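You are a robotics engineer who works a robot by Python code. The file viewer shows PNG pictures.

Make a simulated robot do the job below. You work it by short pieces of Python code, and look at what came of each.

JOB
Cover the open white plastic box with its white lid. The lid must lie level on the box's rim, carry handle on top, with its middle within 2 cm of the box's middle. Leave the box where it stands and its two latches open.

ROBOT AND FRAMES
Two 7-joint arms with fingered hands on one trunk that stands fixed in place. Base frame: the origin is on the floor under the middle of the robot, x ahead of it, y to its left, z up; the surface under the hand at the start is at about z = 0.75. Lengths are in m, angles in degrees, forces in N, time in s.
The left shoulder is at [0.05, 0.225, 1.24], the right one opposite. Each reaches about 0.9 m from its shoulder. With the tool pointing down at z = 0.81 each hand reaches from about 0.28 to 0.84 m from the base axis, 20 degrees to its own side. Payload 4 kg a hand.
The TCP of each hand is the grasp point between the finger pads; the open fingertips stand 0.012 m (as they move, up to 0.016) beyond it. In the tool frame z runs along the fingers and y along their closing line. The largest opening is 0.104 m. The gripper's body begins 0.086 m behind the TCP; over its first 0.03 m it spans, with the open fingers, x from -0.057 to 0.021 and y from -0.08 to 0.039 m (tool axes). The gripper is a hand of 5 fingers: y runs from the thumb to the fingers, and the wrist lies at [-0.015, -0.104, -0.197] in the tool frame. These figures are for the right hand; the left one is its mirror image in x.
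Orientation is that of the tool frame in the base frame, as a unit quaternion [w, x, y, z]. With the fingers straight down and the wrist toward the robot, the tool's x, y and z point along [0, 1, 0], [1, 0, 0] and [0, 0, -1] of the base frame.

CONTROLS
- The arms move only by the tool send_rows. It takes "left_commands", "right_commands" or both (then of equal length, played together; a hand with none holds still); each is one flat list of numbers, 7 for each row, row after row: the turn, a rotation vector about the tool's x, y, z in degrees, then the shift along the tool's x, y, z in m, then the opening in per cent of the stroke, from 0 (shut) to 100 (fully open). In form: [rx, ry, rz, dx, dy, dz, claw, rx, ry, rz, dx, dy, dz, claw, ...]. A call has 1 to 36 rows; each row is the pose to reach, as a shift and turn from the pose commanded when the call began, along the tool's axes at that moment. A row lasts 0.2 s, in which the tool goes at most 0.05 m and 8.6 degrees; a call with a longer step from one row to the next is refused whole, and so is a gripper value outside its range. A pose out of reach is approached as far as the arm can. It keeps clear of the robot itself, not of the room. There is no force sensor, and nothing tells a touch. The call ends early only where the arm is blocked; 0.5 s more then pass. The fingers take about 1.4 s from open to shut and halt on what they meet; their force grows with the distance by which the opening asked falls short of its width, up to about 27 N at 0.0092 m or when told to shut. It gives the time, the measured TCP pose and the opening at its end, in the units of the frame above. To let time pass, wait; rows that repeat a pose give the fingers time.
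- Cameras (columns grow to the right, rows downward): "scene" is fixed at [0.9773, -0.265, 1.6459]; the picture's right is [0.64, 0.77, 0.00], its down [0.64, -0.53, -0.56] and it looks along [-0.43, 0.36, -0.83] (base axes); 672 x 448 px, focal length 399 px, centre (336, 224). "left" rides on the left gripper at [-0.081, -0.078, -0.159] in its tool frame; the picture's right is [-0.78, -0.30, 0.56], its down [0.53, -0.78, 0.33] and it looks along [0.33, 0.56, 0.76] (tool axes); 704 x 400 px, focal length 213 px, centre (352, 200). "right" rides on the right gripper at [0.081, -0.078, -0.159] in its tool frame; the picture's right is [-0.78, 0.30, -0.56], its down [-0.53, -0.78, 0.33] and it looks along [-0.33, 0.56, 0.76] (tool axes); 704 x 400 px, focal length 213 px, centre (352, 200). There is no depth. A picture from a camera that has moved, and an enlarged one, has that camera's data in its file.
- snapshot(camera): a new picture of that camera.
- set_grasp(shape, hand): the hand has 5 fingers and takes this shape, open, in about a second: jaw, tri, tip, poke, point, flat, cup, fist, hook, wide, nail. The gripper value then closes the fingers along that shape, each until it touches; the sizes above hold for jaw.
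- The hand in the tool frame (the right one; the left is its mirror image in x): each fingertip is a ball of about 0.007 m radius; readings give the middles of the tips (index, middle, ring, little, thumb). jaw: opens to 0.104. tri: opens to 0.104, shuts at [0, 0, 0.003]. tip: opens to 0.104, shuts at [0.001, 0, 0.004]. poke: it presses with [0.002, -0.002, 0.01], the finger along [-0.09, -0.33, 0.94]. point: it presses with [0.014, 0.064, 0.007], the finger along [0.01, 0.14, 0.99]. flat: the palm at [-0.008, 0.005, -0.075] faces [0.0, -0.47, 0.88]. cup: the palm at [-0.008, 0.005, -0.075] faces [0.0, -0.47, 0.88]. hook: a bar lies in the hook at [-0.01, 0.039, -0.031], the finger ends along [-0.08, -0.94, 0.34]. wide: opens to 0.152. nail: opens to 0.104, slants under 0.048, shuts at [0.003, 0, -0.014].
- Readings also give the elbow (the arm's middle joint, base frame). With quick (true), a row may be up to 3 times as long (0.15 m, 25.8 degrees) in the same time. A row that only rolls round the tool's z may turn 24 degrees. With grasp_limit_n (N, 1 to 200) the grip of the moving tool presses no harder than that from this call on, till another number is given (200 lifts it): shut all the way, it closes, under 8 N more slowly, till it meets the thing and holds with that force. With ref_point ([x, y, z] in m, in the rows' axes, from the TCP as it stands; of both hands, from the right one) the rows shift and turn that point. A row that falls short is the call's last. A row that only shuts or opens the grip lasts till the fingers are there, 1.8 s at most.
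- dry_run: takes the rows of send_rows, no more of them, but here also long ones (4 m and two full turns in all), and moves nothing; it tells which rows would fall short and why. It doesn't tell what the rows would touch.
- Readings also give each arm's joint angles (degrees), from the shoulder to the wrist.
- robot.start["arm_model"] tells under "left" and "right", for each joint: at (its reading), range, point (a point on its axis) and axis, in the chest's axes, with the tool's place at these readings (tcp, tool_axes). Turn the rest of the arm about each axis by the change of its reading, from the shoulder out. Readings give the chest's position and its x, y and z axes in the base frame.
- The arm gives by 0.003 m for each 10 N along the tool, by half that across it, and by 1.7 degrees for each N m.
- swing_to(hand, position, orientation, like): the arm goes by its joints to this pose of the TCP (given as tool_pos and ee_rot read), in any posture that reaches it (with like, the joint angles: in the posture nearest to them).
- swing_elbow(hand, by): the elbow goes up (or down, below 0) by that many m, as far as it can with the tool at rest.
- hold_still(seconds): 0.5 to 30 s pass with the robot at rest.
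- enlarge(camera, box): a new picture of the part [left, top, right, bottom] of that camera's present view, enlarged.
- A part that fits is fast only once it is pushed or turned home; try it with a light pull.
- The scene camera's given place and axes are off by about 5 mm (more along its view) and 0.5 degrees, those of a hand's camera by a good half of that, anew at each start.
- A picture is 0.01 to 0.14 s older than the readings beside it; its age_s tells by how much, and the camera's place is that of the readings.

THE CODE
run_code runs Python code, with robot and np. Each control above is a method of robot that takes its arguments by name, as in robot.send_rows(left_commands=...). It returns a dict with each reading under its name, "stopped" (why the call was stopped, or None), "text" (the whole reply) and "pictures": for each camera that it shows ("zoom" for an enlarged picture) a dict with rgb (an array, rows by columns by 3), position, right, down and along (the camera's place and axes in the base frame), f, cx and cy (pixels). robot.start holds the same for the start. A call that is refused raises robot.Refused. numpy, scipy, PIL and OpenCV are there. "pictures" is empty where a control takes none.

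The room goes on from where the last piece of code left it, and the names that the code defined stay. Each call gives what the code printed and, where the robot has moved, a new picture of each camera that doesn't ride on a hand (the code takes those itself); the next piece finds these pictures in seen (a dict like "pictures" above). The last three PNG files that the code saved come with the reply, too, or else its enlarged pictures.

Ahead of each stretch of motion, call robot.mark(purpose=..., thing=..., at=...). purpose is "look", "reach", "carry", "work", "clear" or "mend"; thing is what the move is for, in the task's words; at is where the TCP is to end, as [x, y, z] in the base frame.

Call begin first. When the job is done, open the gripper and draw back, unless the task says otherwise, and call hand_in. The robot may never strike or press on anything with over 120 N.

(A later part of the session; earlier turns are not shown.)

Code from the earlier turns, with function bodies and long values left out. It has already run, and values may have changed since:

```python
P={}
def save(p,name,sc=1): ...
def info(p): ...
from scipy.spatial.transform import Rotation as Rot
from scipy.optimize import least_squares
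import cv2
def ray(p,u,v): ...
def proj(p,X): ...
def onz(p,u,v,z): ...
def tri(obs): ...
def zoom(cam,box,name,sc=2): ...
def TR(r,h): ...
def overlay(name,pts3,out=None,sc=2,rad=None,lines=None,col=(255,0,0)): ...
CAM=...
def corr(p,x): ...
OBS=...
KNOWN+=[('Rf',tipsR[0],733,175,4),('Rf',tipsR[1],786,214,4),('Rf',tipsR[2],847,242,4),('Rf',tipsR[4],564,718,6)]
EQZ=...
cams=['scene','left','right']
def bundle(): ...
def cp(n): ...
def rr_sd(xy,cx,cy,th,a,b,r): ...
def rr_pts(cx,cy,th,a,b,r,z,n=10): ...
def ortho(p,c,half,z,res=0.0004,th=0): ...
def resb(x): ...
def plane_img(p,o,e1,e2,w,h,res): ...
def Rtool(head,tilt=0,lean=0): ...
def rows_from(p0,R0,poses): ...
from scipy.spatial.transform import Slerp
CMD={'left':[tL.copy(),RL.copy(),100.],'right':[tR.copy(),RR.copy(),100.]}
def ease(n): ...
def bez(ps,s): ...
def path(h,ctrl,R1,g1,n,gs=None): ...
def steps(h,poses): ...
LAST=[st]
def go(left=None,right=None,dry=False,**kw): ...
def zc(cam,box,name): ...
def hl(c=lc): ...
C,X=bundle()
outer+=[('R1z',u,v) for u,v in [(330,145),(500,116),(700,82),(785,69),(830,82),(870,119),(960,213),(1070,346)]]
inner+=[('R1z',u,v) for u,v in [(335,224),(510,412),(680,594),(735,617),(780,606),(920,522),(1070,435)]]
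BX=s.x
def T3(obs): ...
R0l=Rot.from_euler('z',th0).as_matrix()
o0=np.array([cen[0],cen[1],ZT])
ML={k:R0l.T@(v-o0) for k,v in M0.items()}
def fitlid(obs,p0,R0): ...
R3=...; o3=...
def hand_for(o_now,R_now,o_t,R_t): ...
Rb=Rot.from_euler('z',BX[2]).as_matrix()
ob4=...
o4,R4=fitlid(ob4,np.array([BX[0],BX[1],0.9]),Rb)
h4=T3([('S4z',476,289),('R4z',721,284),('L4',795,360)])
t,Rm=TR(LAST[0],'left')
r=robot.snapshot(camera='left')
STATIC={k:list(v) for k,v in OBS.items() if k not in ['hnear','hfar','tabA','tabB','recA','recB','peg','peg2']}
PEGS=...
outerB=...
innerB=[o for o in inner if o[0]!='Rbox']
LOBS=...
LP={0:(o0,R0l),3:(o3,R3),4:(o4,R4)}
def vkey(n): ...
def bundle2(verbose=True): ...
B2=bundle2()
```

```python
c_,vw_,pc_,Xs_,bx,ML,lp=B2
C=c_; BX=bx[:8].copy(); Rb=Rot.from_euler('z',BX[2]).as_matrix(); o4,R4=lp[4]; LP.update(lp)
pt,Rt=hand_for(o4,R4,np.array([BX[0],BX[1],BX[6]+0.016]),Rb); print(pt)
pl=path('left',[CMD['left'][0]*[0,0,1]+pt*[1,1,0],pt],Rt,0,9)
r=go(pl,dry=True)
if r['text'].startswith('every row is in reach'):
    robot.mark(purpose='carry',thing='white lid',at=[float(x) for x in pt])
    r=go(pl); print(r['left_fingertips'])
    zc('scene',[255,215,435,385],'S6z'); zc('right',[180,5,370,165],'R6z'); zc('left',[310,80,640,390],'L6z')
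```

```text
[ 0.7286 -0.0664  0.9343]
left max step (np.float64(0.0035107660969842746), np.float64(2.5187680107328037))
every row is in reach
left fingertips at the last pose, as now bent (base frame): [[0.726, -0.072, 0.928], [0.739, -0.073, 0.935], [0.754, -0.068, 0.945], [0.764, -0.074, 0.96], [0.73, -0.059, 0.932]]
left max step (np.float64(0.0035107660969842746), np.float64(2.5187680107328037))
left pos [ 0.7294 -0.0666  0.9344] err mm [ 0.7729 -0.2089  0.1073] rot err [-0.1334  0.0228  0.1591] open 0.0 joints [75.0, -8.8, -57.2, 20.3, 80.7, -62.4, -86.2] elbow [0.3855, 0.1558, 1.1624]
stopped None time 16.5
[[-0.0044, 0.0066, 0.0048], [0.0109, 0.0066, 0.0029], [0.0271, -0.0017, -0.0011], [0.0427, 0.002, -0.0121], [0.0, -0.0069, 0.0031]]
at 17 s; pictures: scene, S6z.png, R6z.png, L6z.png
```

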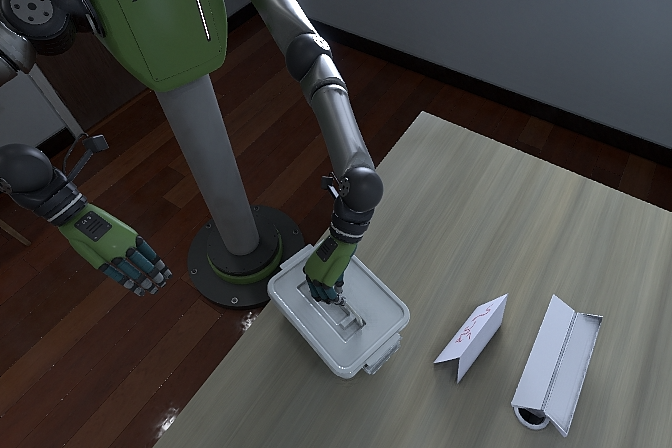

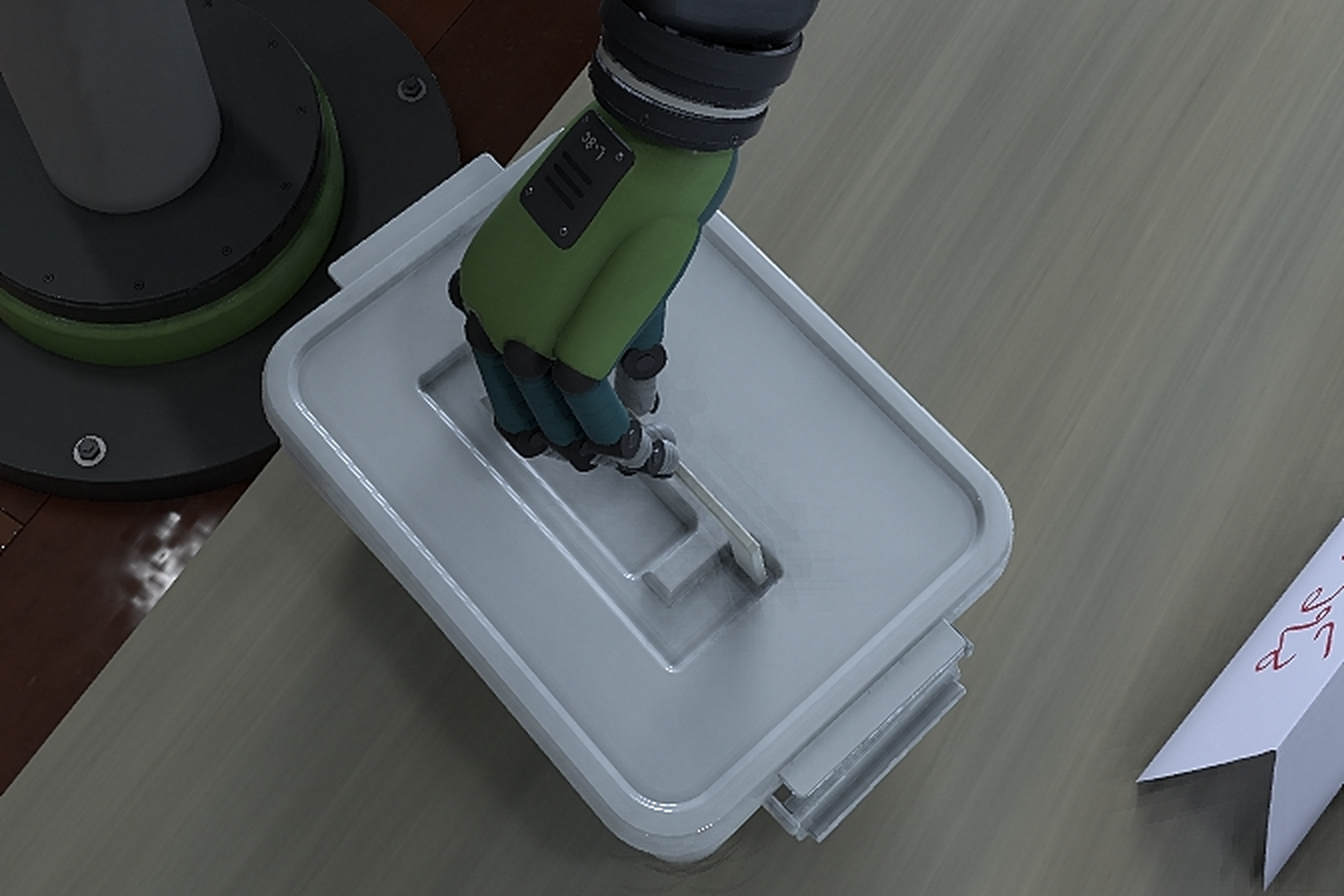

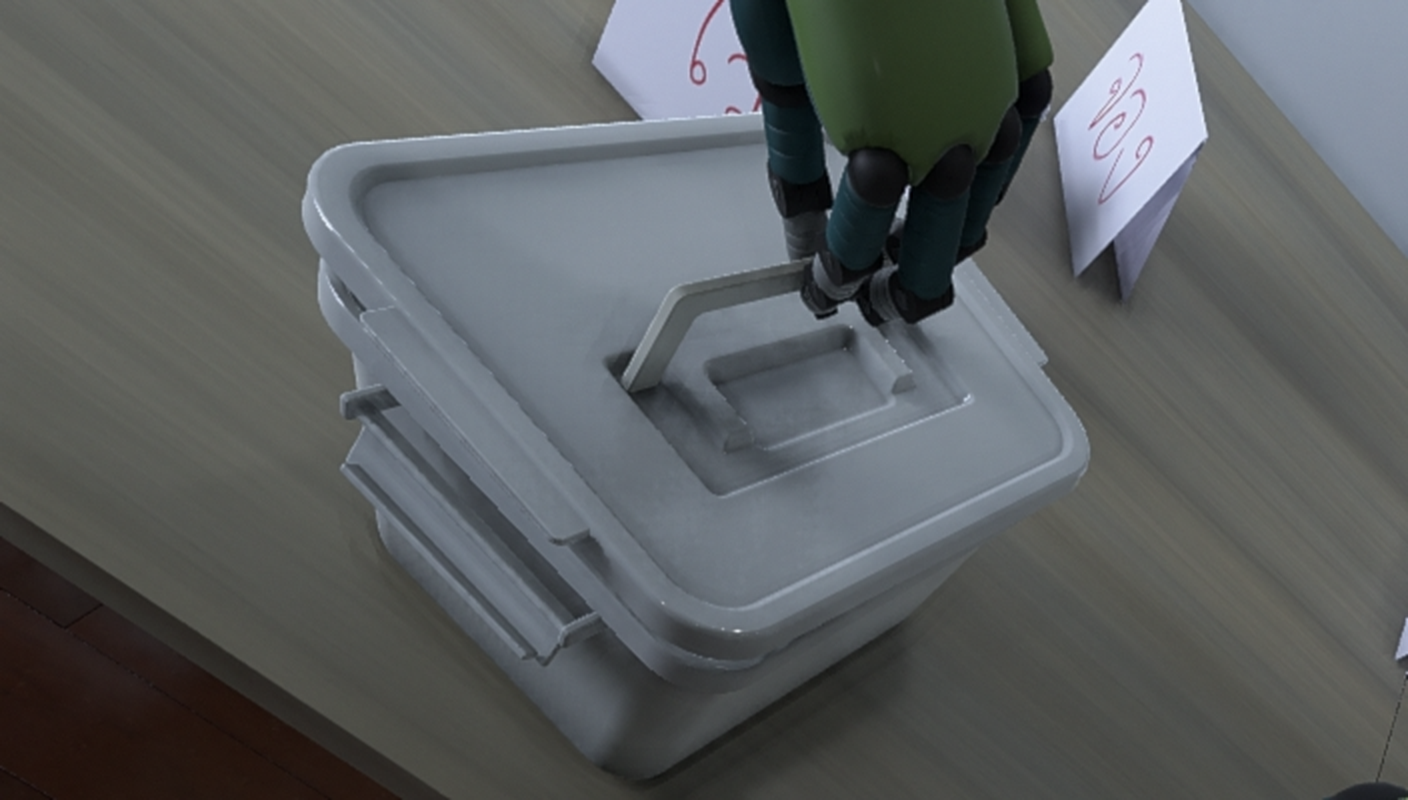

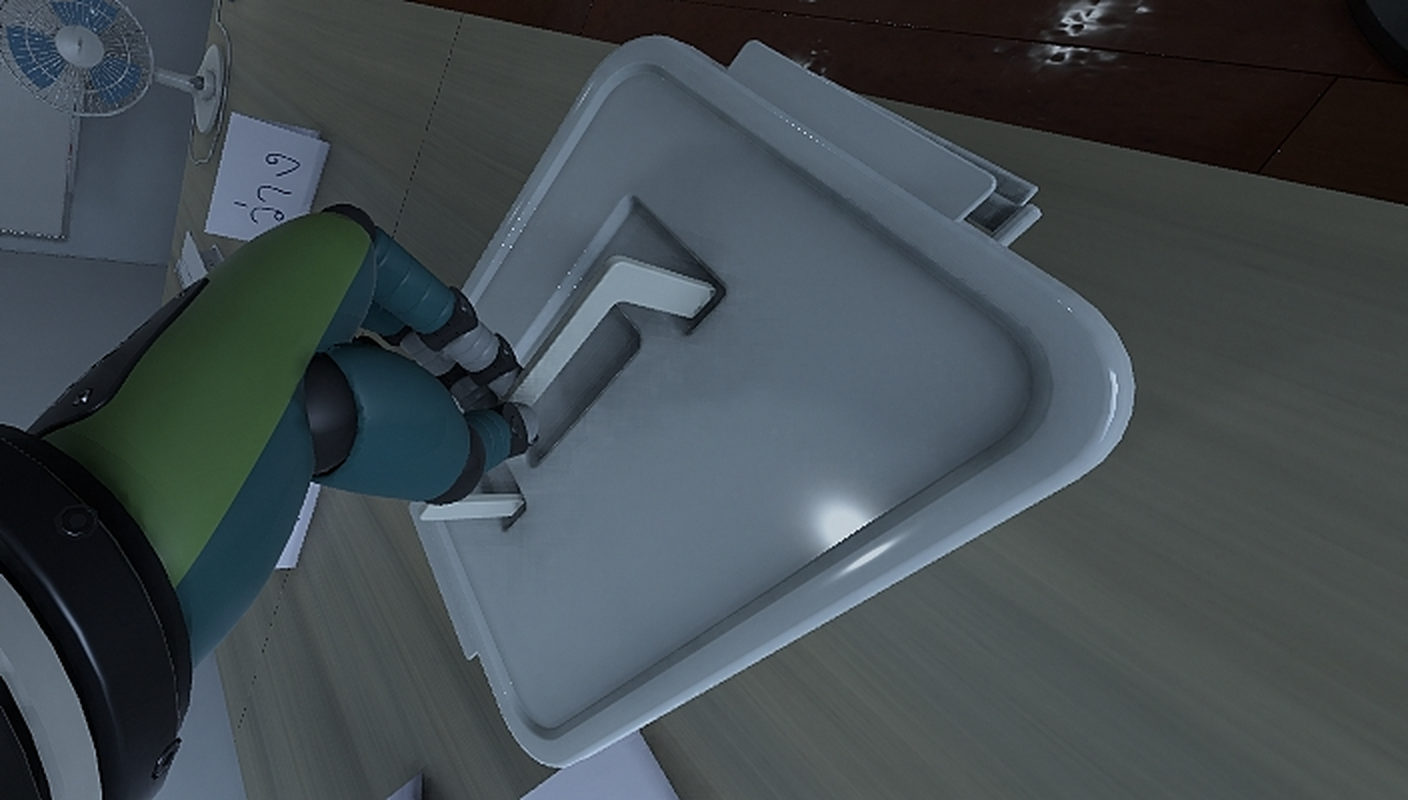

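```python
ob6=[('tabA','S6z',327,271),('tabA','R6z',560,541),('tabA','L6z',751,39),('tabB','S6z',487,152),('tabB','R6z',360,315),('tabB','L6z',999,181),
('recA','S6z',416,381),('recA','R6z',718,497),('recA','L6z',633,194),('recB','S6z',673,674),('recB','R6z',973,399),('tabC','S6z',804,798),('tabC','R6z',1048,357),('tabD','S6z',969,644),('tabD','L6z',468,659),('slotN','R6z',604,358),('slotN','L6z',727,289)]
o6,R6=fitlid(ob6,np.array([BX[0],BX[1],0.887]),Rb)
LOBS[6]=ob6; LP[6]=(o6,R6); PEGS.append(((-1,1),'L6z',1036,210,4))
B2=bundle2()
```

```text
lid at [ 0.7328 -0.062   0.8865] yaw,pitch,roll [1.6248 0.3163 0.8575] res mm [-0.1 -0.1  0.4 -0.5  1.2  0.3 -0.9  0.2  1.  -0.8  1.1 -0.  -0.3  2.
  0.6 -0.2  0.1  0.4 -0.3 -0.4  0.9 -0.2 -0.6 -0.2  0.3  0.7 -1.2 -0.8
  0.7  1.4  1.1  0.2  0.8  0.6]
cost 50.33197410747136 375
scene [ 0.0865  0.7615 -4.891 ] [-0.0107 -0.1484  0.2067]
left [ 0.7735  0.5778 -3.2958] [-0.235  -0.0779  0.3435]
right [ 5.284  -1.2773  2.456 ] [-0.0323 -0.1755  0.1092]
left [-0.2126  0.0406  0.2984] [ 0.0123 -0.0541  0.1072]
left [-0.1387 -0.3788 -0.0518] [ 0.0169 -0.0378  0.0082]
left [ 0.6772  0.1422 -0.3643] [-0.0465  0.0648 -0.0035]
left [-0.5436  0.9955  0.1356] [-0.0898 -0.0503 -0.0474]
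left [ 0.2137  0.2602 -0.4427] [-0.0472  0.0365  0.001 ]
right [ 0.1078 -0.2234  0.0032] [-0.0108  0.0189  0.0885]
right [-0.1895  0.5816  0.1082] [-0.0532 -0.0609  0.    ]
right [-0.3443  0.2865  0.0676] [-0.0989 -0.0181  0.0006]
right [ 0.3475 -0.0852 -0.1874] [ 0.0694 -0.0127 -0.0389]
table 0.7508725196200094
box [ 0.7323 -0.0615  0.0589  0.1231  0.093   0.0285  0.8705  0.0058  0.1374
  0.0477  0.859 ] 3.3767954868221373
{'tabA': array([-0.1377, -0.0413,  0.008 ]), 'tabB': array([-0.1377,  0.0413,  0.008 ]), 'tabC': array([ 0.1377, -0.0413,  0.008 ]), 'tabD': array([0.1377, 0.0413, 0.008 ]), 'recA': array([-0.0754, -0.0453,  0.0065]), 'recB': array([ 0.0748, -0.0457,  0.0065]), 'slotN': array([-0.0756,  0.0102,  0.0082])}
lid 0 [0.5227 0.5157 0.7511] [101.2785  -0.0212  -0.0854]
lid 3 [0.5159 0.5021 0.8609] [99.8004  2.8687  2.2425]
lid 4 [ 0.735  -0.0642  0.9025] [15.1433 -1.9783 -8.4776]
lid 6 [ 0.733  -0.062   0.8866] [1.5742 0.2615 0.5626]
peg [ 0.1  0.1  0.2 -0.4  0.6  0.  -0.6 -0.8 -0.3  0.1  0.5  0.3  0.3 -0.7
  0.   0.4 -0.1  0.2  0.3 -0.2]
rim [-0.   0.5 -0.1 -0.3  0.4 -0.2 -0.5 -0.6 -0.4  0.3  0.3 -0.3 -0.2  0.2
  1.   0.6  0.5  0.1  0.2  0.1 -0.1 -0.  -0.5 -0.9 -3.5  3.2  3.2 -0.4
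 -0.1 -0.1 -0.3  0.2  0.5  0.   0.1  0.4  0.1  0.1  0.   0.1 -0.1 -0.2
 -0.1  0.1 -0.4 -0.9 -0.4  0.2  0.7 -0.2 -0.4]
0 [-1.8  0.6 -0.7  0.2  0.2 -0.3 -0.7 -0.1  0.1  0.4  0.  -0.2 -1.7  0.
  0.2 -0.3  0.2  0.  -0.5 -0.2 -1.  -0.6  0.1 -0.2 -0.3  0.5  0.5 -0.4
  0.6  0.5  0.3  0.7 -0.  -0.1 -0.2  0.9  0.   1.1 -0.3 -1.   0.3 -0.5
  0.3 -0.6]
3 [ 0.4 -0.6 -0.2  0.2  0.1 -0.3  0.4 -0.6 -0.1  0.3  0.   0.3  0.2  0.3
  0.1 -0.2 -0.1 -0.1 -0.3  0.3  0.3  0.2]
4 [-0.2 -0.2 -0.6  0.9  0.2  0.2 -0.6  0.3  0.2 -0.2  0.1  0.3 -0.6 -0.8
 -1.4  0.3 -1.  -0.1 -0.5  0.1  0.3 -1.   0.7  0.8 -0.2  0.3  0.1 -0.3
  0.4  0.1  0.5 -0.3 -0.5  0.8]
6 [ 0.3 -0.3 -0.2 -0.2  0.3  0.2 -0.4  0.3  0.1 -0.2 -0.  -0.   0.   1.6
 -0.2 -0.2 -0.5 -0.1  0.1 -0.3  0.3 -0.2 -0.1  0.1 -0.1  0.4 -0.5 -0.5
  0.   0.2  0.1  0.2  0.1  0.1]
at 17 s; pictures: none, as the robot has not moved
```

```python
c_,vw_,pc_,Xs_,bx,ML,lp=B2
C=c_; BX=bx[:8].copy(); Rb=Rot.from_euler('z',BX[2]).as_matrix(); o6,R6=lp[6]; LP.update(lp)
pt,Rt=hand_for(o6,R6,np.array([BX[0],BX[1],BX[6]-0.002]),Rb); print(pt)
p0,R0_,_=CMD['left']; sl=Slerp([0,1],Rot.from_matrix([R0_,Rt]))
pl=[]
for s,a in zip([0.08,0.25,0.48,0.70,0.86,0.96,1.0],[0.25,0.65,0.92,1,1,1,1]):
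    pl.append((np.r_[p0[:2]+(pt-p0)[:2]*a,p0[2]+(pt-p0)[2]*s],sl(a).as_matrix(),0))
r=go(pl,dry=True)
if r['text'].startswith('every row is in reach'):
    robot.mark(purpose='carry',thing='white lid',at=[float(x) for x in pt])
    r=go(pl); print(r['left_fingertips'])
    zc('scene',[255,215,435,385],'S7z'); zc('right',[180,5,370,165],'R7z'); zc('left',[310,80,640,390],'L7z')
```

```text
[ 0.7278 -0.0655  0.9163]
left max step (np.float64(0.004158329144128339), np.float64(0.7630343895707463))
every row is in reach
left fingertips at the last pose, as now bent (base frame): [[0.725, -0.071, 0.91], [0.739, -0.072, 0.917], [0.753, -0.066, 0.927], [0.764, -0.072, 0.942], [0.729, -0.058, 0.914]]
left max step (np.float64(0.004158329144128339), np.float64(0.7630343895707463))
left pos [ 0.7279 -0.0676  0.9192] err mm [ 0.0853 -2.092   2.932 ] rot err [-0.315  -0.1667 -0.2749] open 0.0 joints [75.9, -6.7, -73.6, 22.1, 96.4, -56.8, -84.7] elbow [0.3847, 0.1661, 1.1623]
stopped None time 18.4
[[-0.0041, 0.0055, 0.0051], [0.0111, 0.0076, 0.0033], [0.0269, -0.0027, -0.0015], [0.0427, 0.002, -0.0121], [0.0017, -0.0071, 0.0027]]
at 18 s; pictures: scene, S7z.png, R7z.png, L7z.png
```

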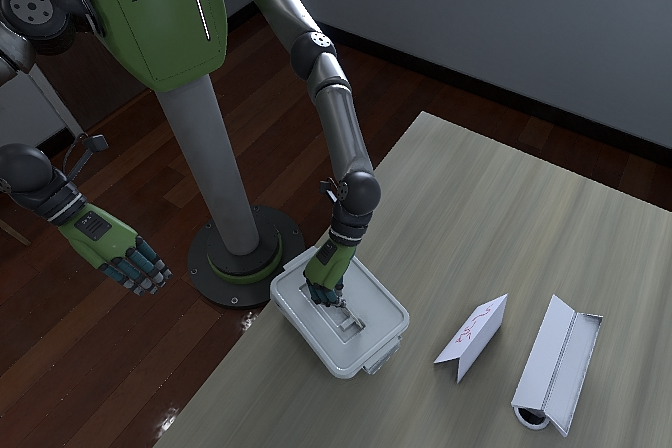

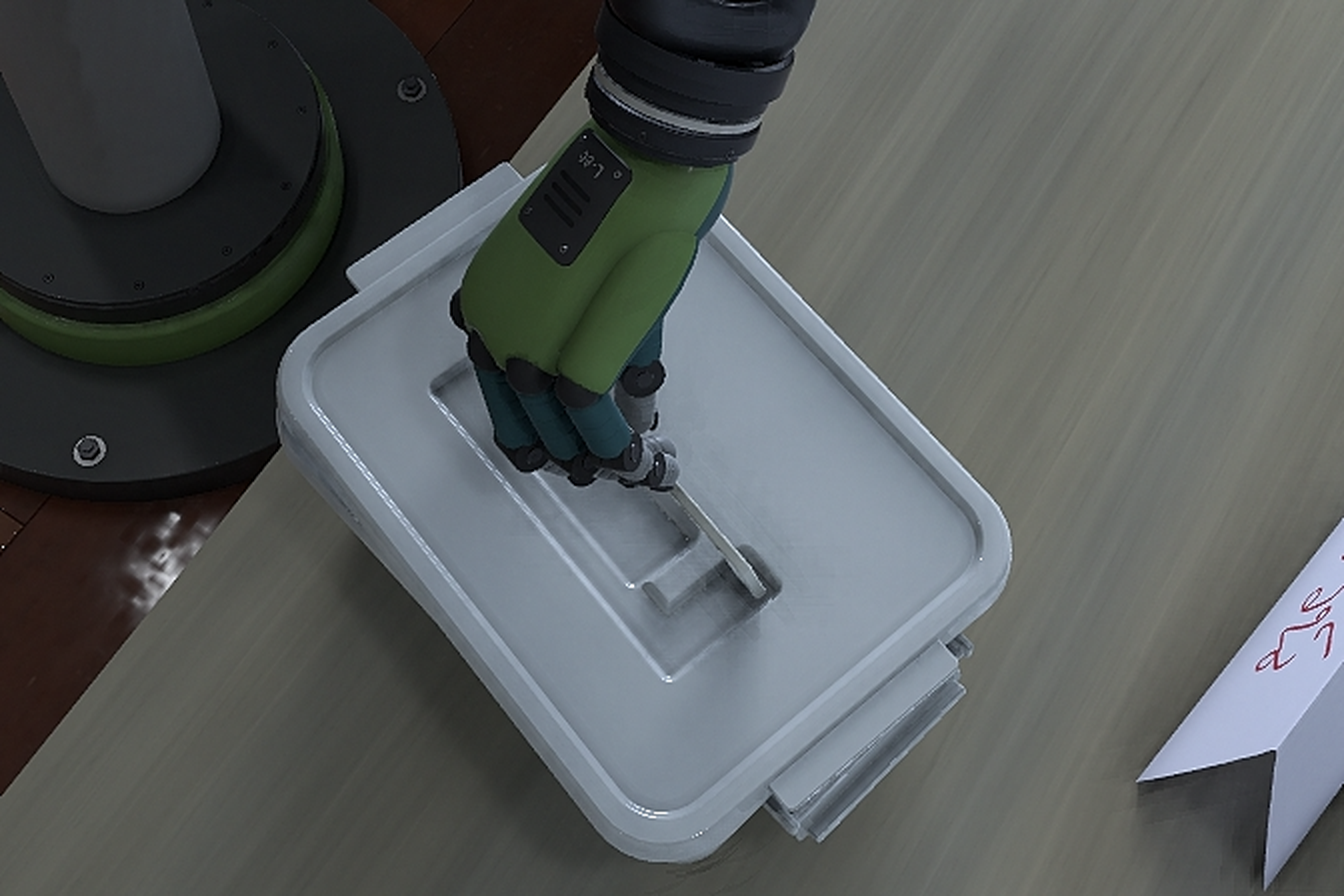

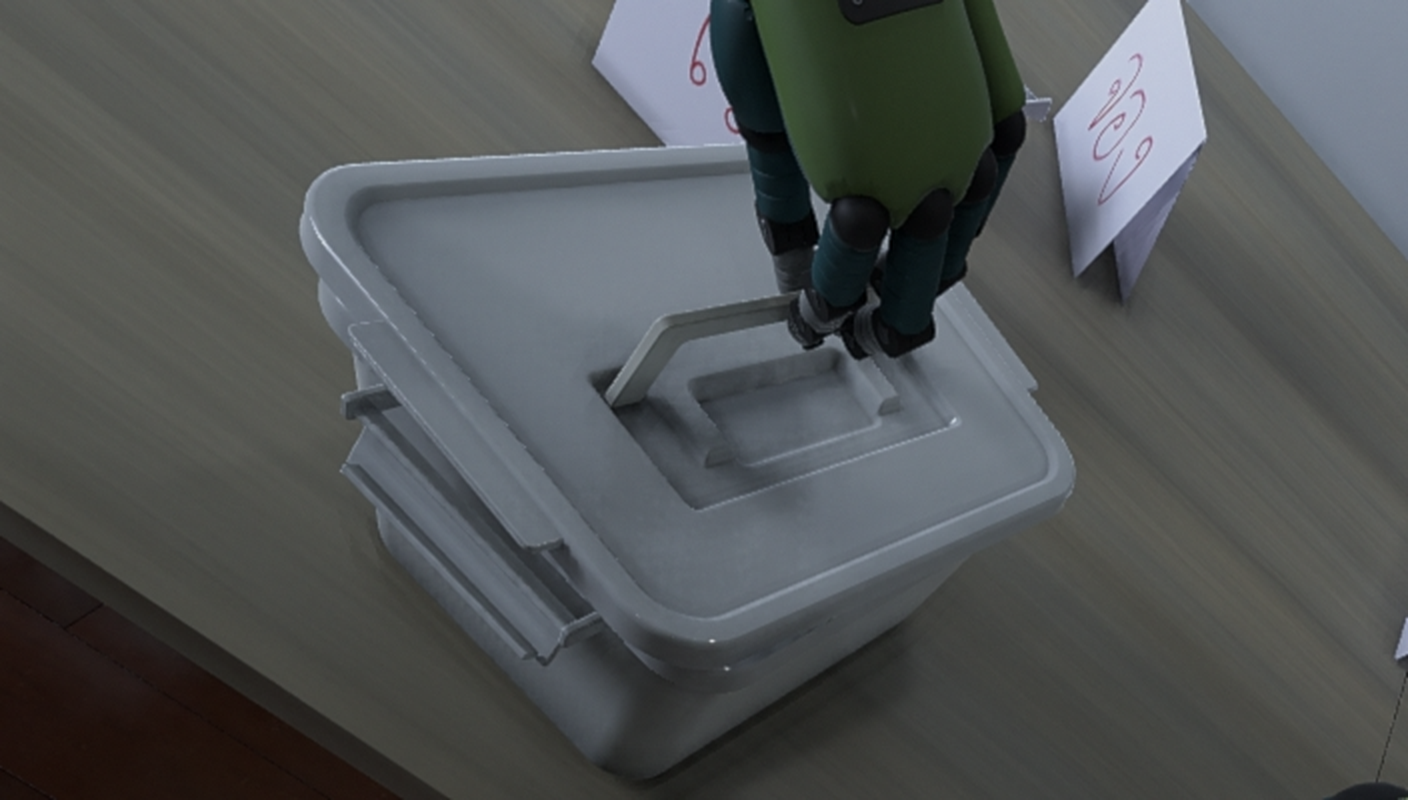

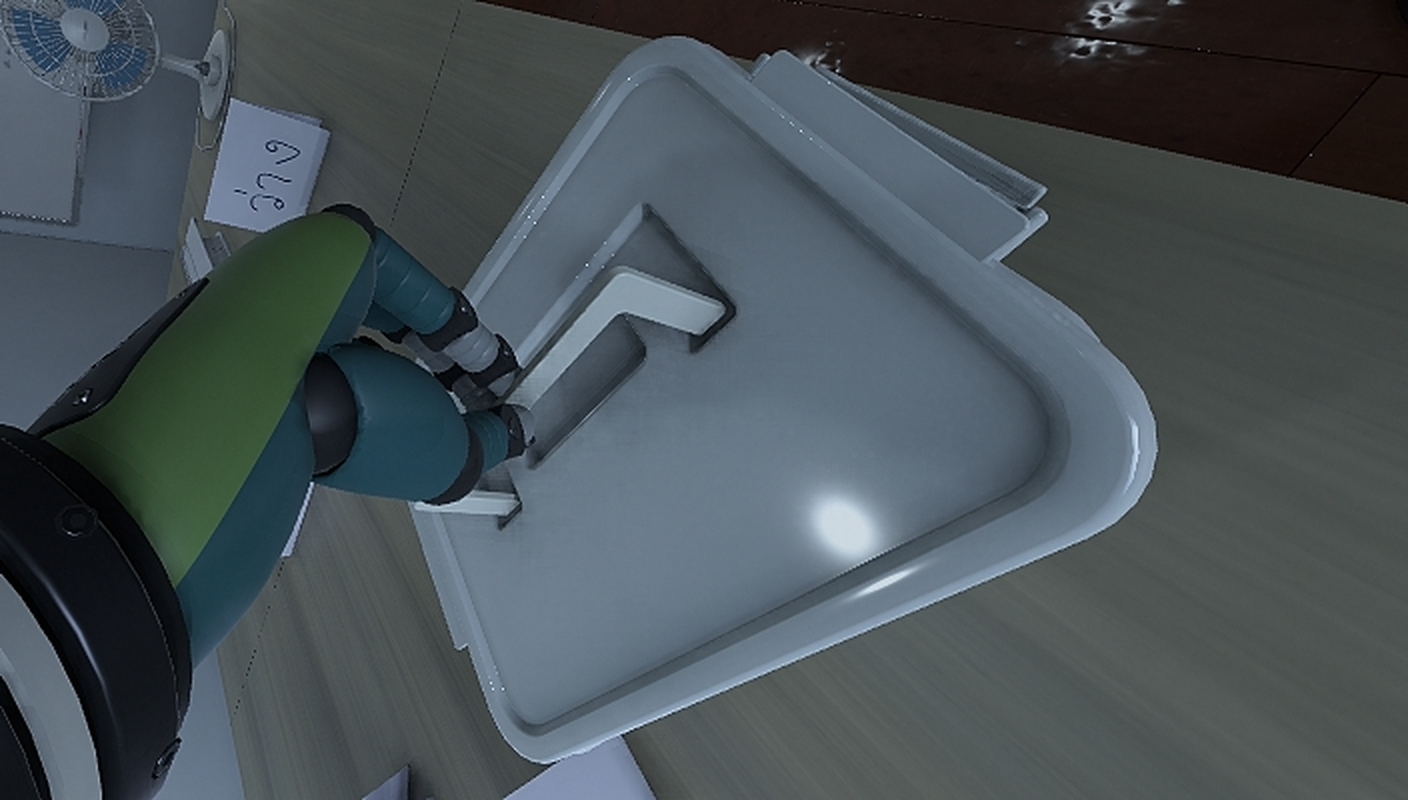

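```python
ob7=[('tabA','S7z',344,271),('tabA','R7z',528,547),('tabA','L7z',779,49),('tabB','S7z',507,162),('tabB','R7z',347,326),('tabB','L7z',1033,220),
('recA','S7z',427,387),('recA','R7z',696,511),('recA','L7z',646,201),('recB','S7z',667,684),('recB','R7z',961,423),('tabC','S7z',791,813),('tabC','R7z',1039,385),('tabD','S7z',960,664),('tabD','L7z',457,649),('slotN','R7z',588,376),('slotN','L7z',738,311)]
o7,R7=fitlid(ob7,np.array([BX[0],BX[1],0.872]),Rb)
for n in ['S7z','R7z','L7z']: fitlid([o for o in ob7 if o[1]==n],o7,R7)
h7=T3([('R7z',664,319),('L7z',620,269)]); print(h7,R7.T@(h7[0]-o7))
h6=T3([('R6z',679,288),('L6z',614,259)]); print(h6,R6.T@(h6[0]-o6))
zc('right',[205,35,290,145],'R7a'); zc('right',[265,70,350,150],'R7b'); zc('scene',[265,275,365,385],'S7a')
```

```text
lid at [ 0.7333 -0.0603  0.8742] yaw,pitch,roll [-0.8454  0.0659  0.8836] res mm [ 0.2  0.5  1.8  0.2  1.5  0.  -1.  -0.3  1.  -0.4  0.4  0.8 -0.3  0.6
 -0.1 -0.4  0.6  0.1 -0.1 -0.5  0.4 -0.2 -0.3 -0.5  0.3 -0.  -0.2  0.
  1.  -0.1  1.  -0.8  0.4 -0.4]
lid at [ 0.7342 -0.0608  0.8764] yaw,pitch,roll [-0.9984 -0.1938  0.173 ] res mm [ 0.4  0.1 -0.4 -0.2 -0.2  0.2  0.  -0.4 -0.1 -0.2  0.3  0.5]
lid at [ 0.7319 -0.0607  0.8743] yaw,pitch,roll [-0.9132  0.1061  0.0729] res mm [ 0.8  0.3 -0.2  0.2 -0.8 -0.3  0.1 -0.1  0.1  0.2  0.  -0.4]
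lid at [ 0.7335 -0.0605  0.875 ] yaw,pitch,roll [-0.7596  0.0367  0.98  ] res mm [ 0.7 -0.1 -0.3  0.5 -0.2 -0.1  0.2  0.2 -0.3 -0.5]
(array([ 0.6625, -0.0662,  0.9233]), array([0.0001, 0.0001])) [-0.0707 -0.0062  0.0491]
(array([ 0.6627, -0.068 ,  0.9371]), array([0., 0.])) [-0.0706 -0.0035  0.0503]
at 18 s; pictures: R7a.png, R7b.png, S7a.png
```

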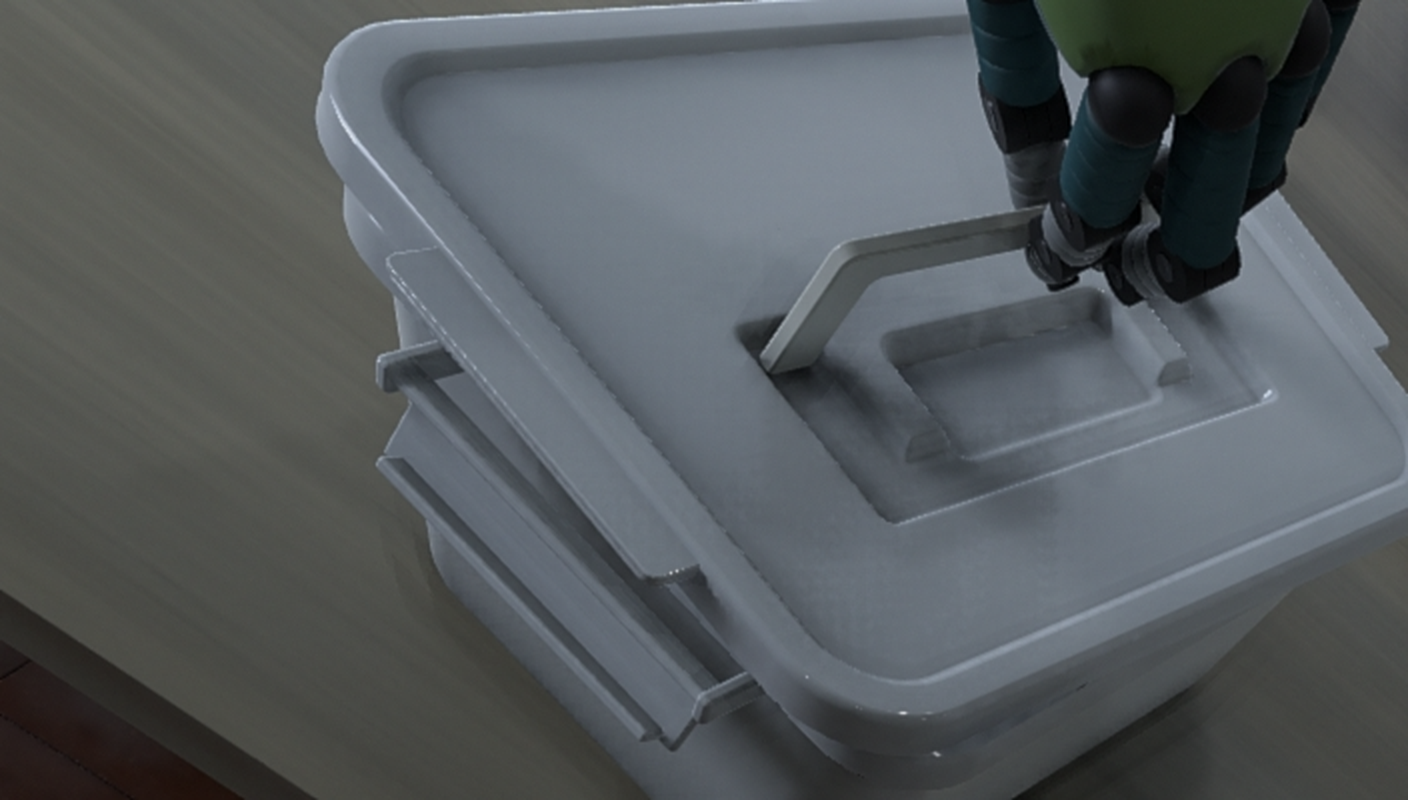

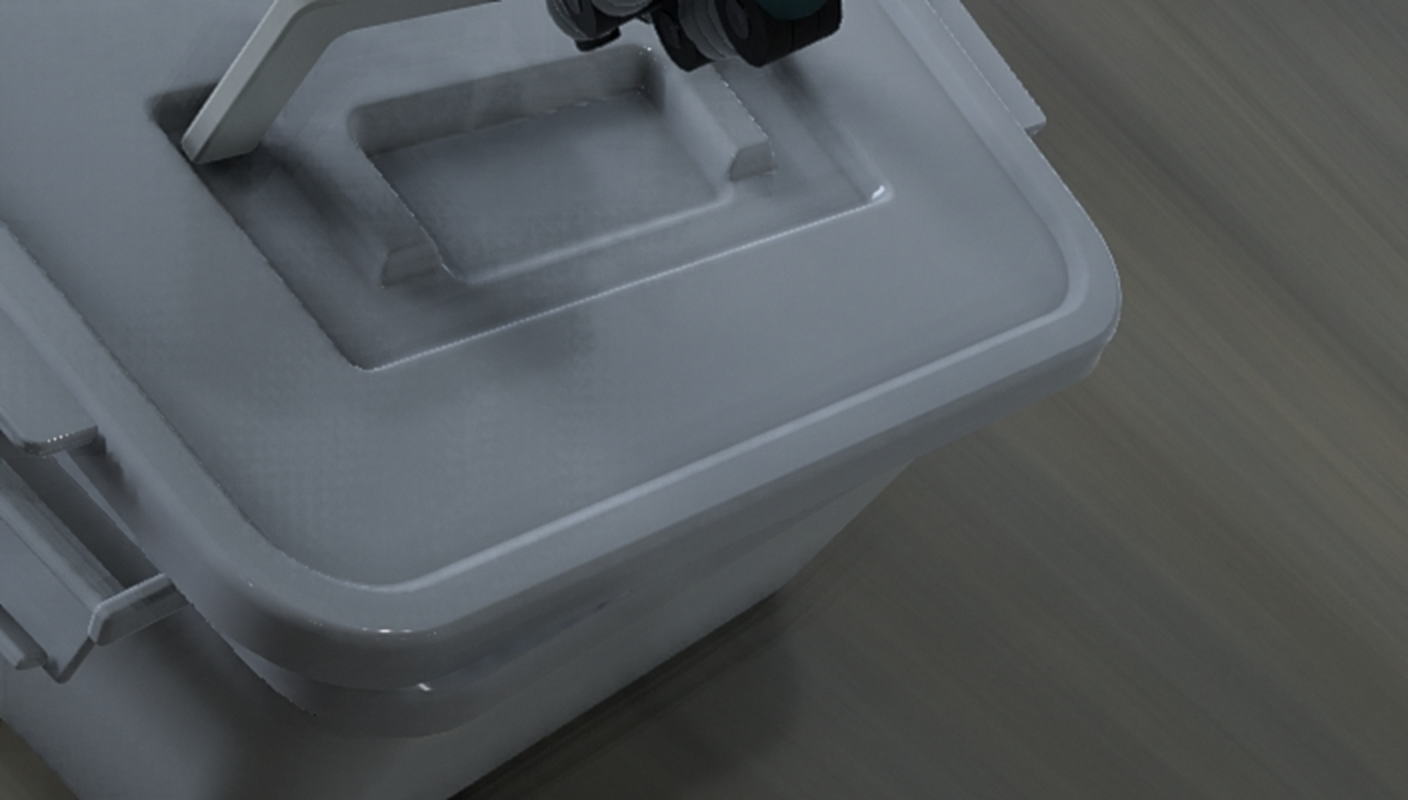

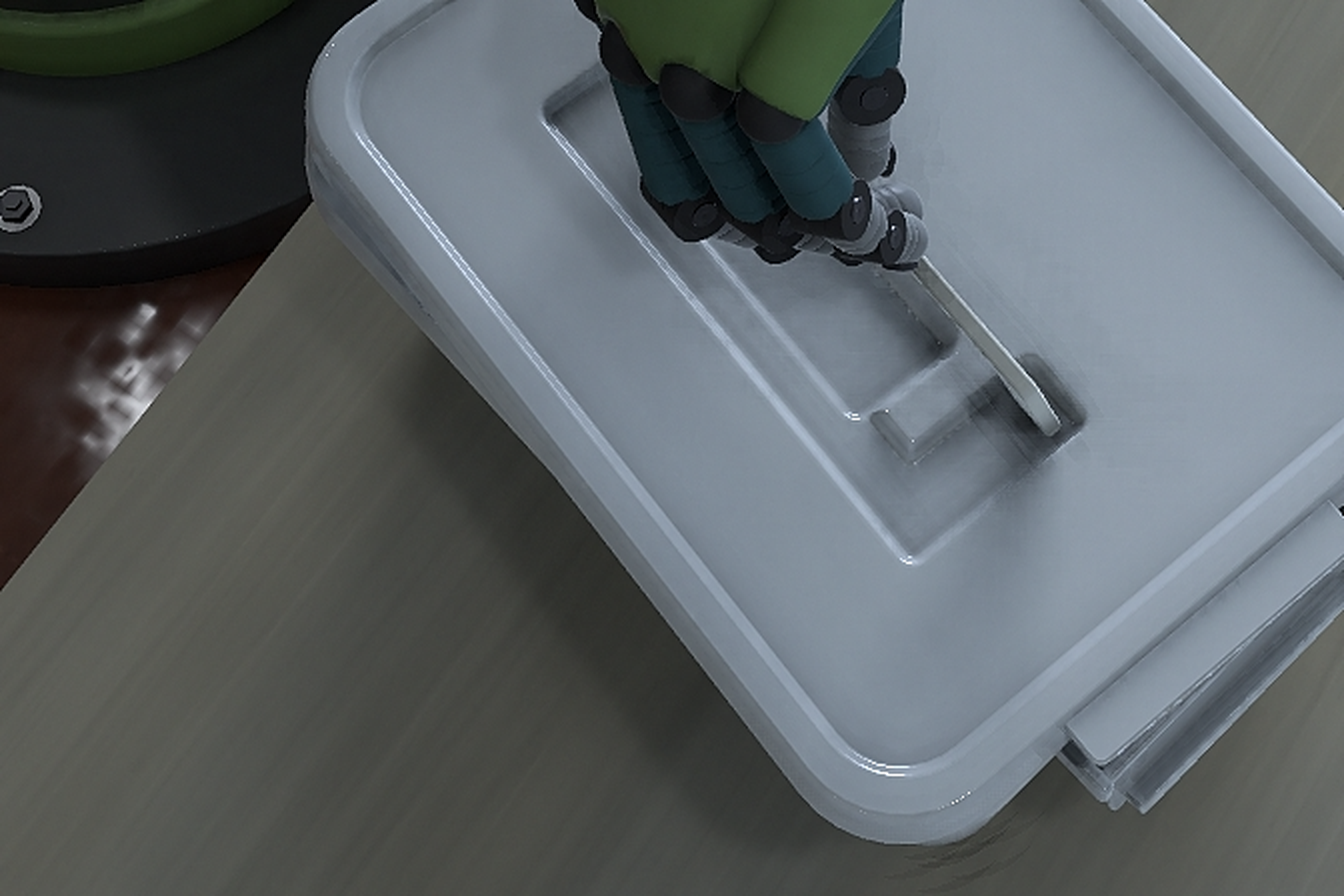

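```python
def yawed(p,Rm,c,deg):
    D=Rot.from_euler('z',deg,degrees=True).as_matrix(); c=np.array([c[0],c[1],0]); return c+D@(p-c),D@Rm
p0,R0_,_=CMD['left']
pt,Rt=yawed(p0+[-0.0003,-0.0005,0.0080],R0_,BX[:2],2.8)
sl=Slerp([0,1],Rot.from_matrix([R0_,Rt]))
pl=[(p0+(pt-p0)*s,sl(a).as_matrix(),0) for s,a in zip([0.3,0.7,0.95,1,1,1],[0,0.1,0.35,0.65,0.9,1])]
robot.mark(purpose='mend',thing='white lid, turned in the pinch',at=[float(x) for x in pt])
r=go(pl); print(r['left_fingertips'])
zc('scene',[255,215,435,385],'S8z'); zc('right',[180,5,370,165],'R8z'); zc('left',[310,80,640,390],'L8z')
```

```text
left max step (np.float64(0.0032133152868305333), np.float64(0.8399999999999991))
left pos [ 0.7272 -0.0667  0.9243] err mm [-0.5423 -0.465   0.032 ] rot err [ 0.015   0.2914 -0.2073] open 0.0 joints [76.8, -4.3, -78.8, 27.5, 98.1, -54.7, -77.6] elbow [0.3894, 0.1791, 1.1617]
stopped None time 19.8
[[-0.0041, 0.0055, 0.0051], [0.0103, 0.0074, 0.0045], [0.0268, -0.0017, -0.0011], [0.0427, 0.002, -0.0121], [0.0006, -0.0069, 0.0029]]
at 20 s; pictures: scene, S8z.png, R8z.png, L8z.png
```

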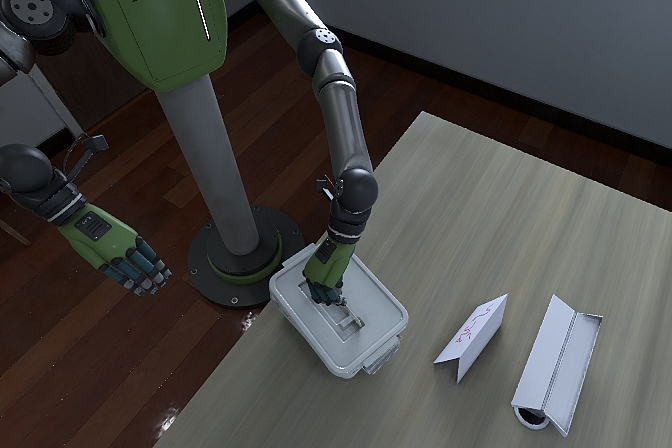

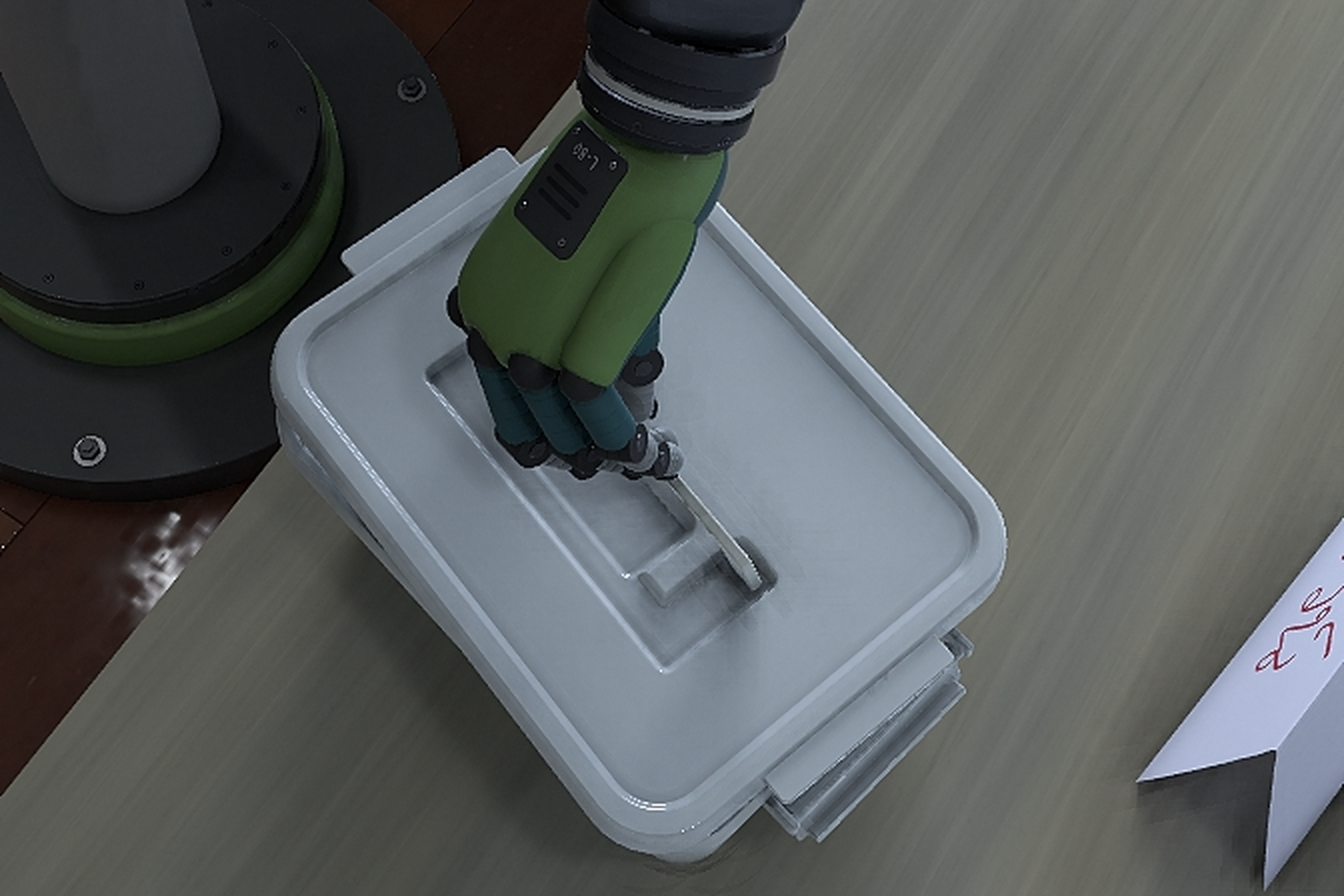

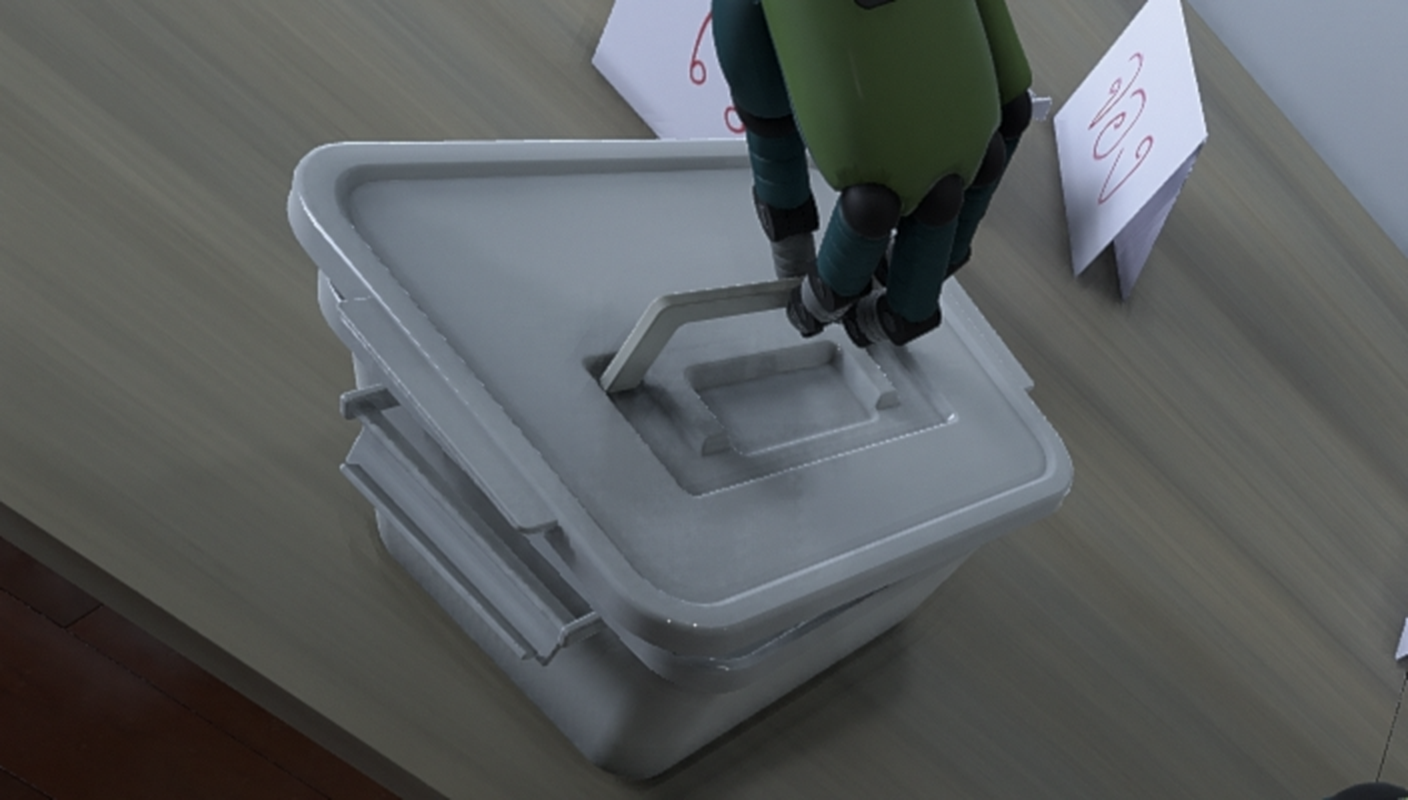

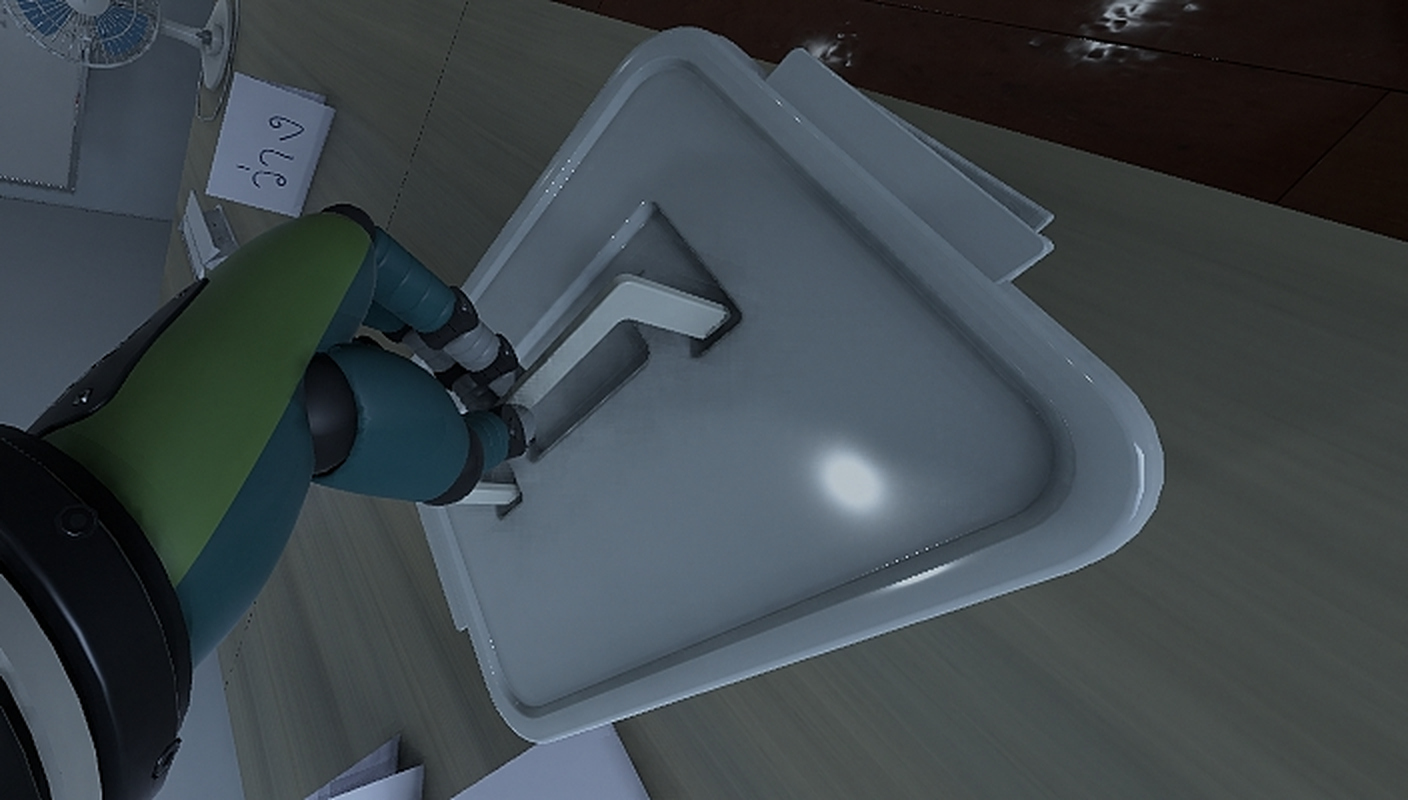

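```python
ob8=[('tabA','S8z',340,256),('tabA','R8z',522,530),('tabA','L8z',802,46),('tabB','S8z',503,147),('tabB','R8z',337,302),('tabB','L8z',1056,246),
('recA','S8z',422,375),('recA','R8z',694,498),('recA','L8z',654,198),('recB','S8z',662,676),('recB','R8z',960,419),('tabC','S8z',786,806),('tabC','R8z',1035,383),('tabD','S8z',956,657),('tabD','L8z',457,631),('slotN','R8z',582,360),('slotN','L8z',744,318)]
o8,R8=fitlid(ob8,np.array([BX[0],BX[1],0.872]),Rb)
for n in ['S8z','R8z','L8z']: fitlid([o for o in ob8 if o[1]==n],o8,R8)
h8=T3([('R8z',663,297),('L8z',624,276)]); print(h8,R8.T@(h8[0]-o8))
t,Rm=TR(LAST[0],'left'); print('tips in lid',[R8.T@(t+Rm@np.array(x)-o8) for x in LAST[0]['left_fingertips']])
zc('right',[265,70,350,150],'R8b');zc('right',[270,35,330,90],'R8c'); zc('left',[325,195,405,275],'L8c')
```

```text
lid at [ 0.7299 -0.059   0.8771] yaw,pitch,roll [-1.0785  1.5354 -0.1068] res mm [ 0.7 -0.   0.2  0.2 -1.1  0.3  0.2  0.1 -0.5  0.9 -1.5  0.2  0.5 -0.4
 -1.9 -0.1 -0.9  0.3  0.3 -1.4 -1.3 -0.1 -0.2 -1.3 -0.3  0.6 -0.5  0.2
 -0.9 -0.3 -0.1  0.1 -0.8 -0.5]
lid at [ 0.7315 -0.0605  0.8817] yaw,pitch,roll [-1.1492  1.1303  0.6561] res mm [ 0.   0.3 -0.2 -0.3 -0.   0.1  0.1 -0.6 -0.2 -0.2  0.2  0.6]
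lid at [ 0.7286 -0.0604  0.8793] yaw,pitch,roll [-0.8758  1.7927 -0.0142] res mm [ 0.9  0.2 -0.5  0.3 -0.9 -0.2 -0.4 -0.3  0.4  0.4  0.5 -0.3]
lid at [ 0.7291 -0.0581  0.8772] yaw,pitch,roll [-1.1368  1.9127  0.4768] res mm [-0.1 -0.1 -0.   0.2  0.   0.2 -0.   0.   0.  -0.3]
(array([ 0.6609, -0.0639,  0.929 ]), array([0.0014, 0.0014])) [-0.0702 -0.0062  0.05  ]
tips in lid [array([-0.0059, -0.0127,  0.0405]), array([ 0.0073, -0.0154,  0.046 ]), array([ 0.0208, -0.0075,  0.0579]), array([ 0.0316, -0.0128,  0.0735]), array([-0.002 , -0.0008,  0.0452])]
at 20 s; pictures: R8b.png, R8c.png, L8c.png
```

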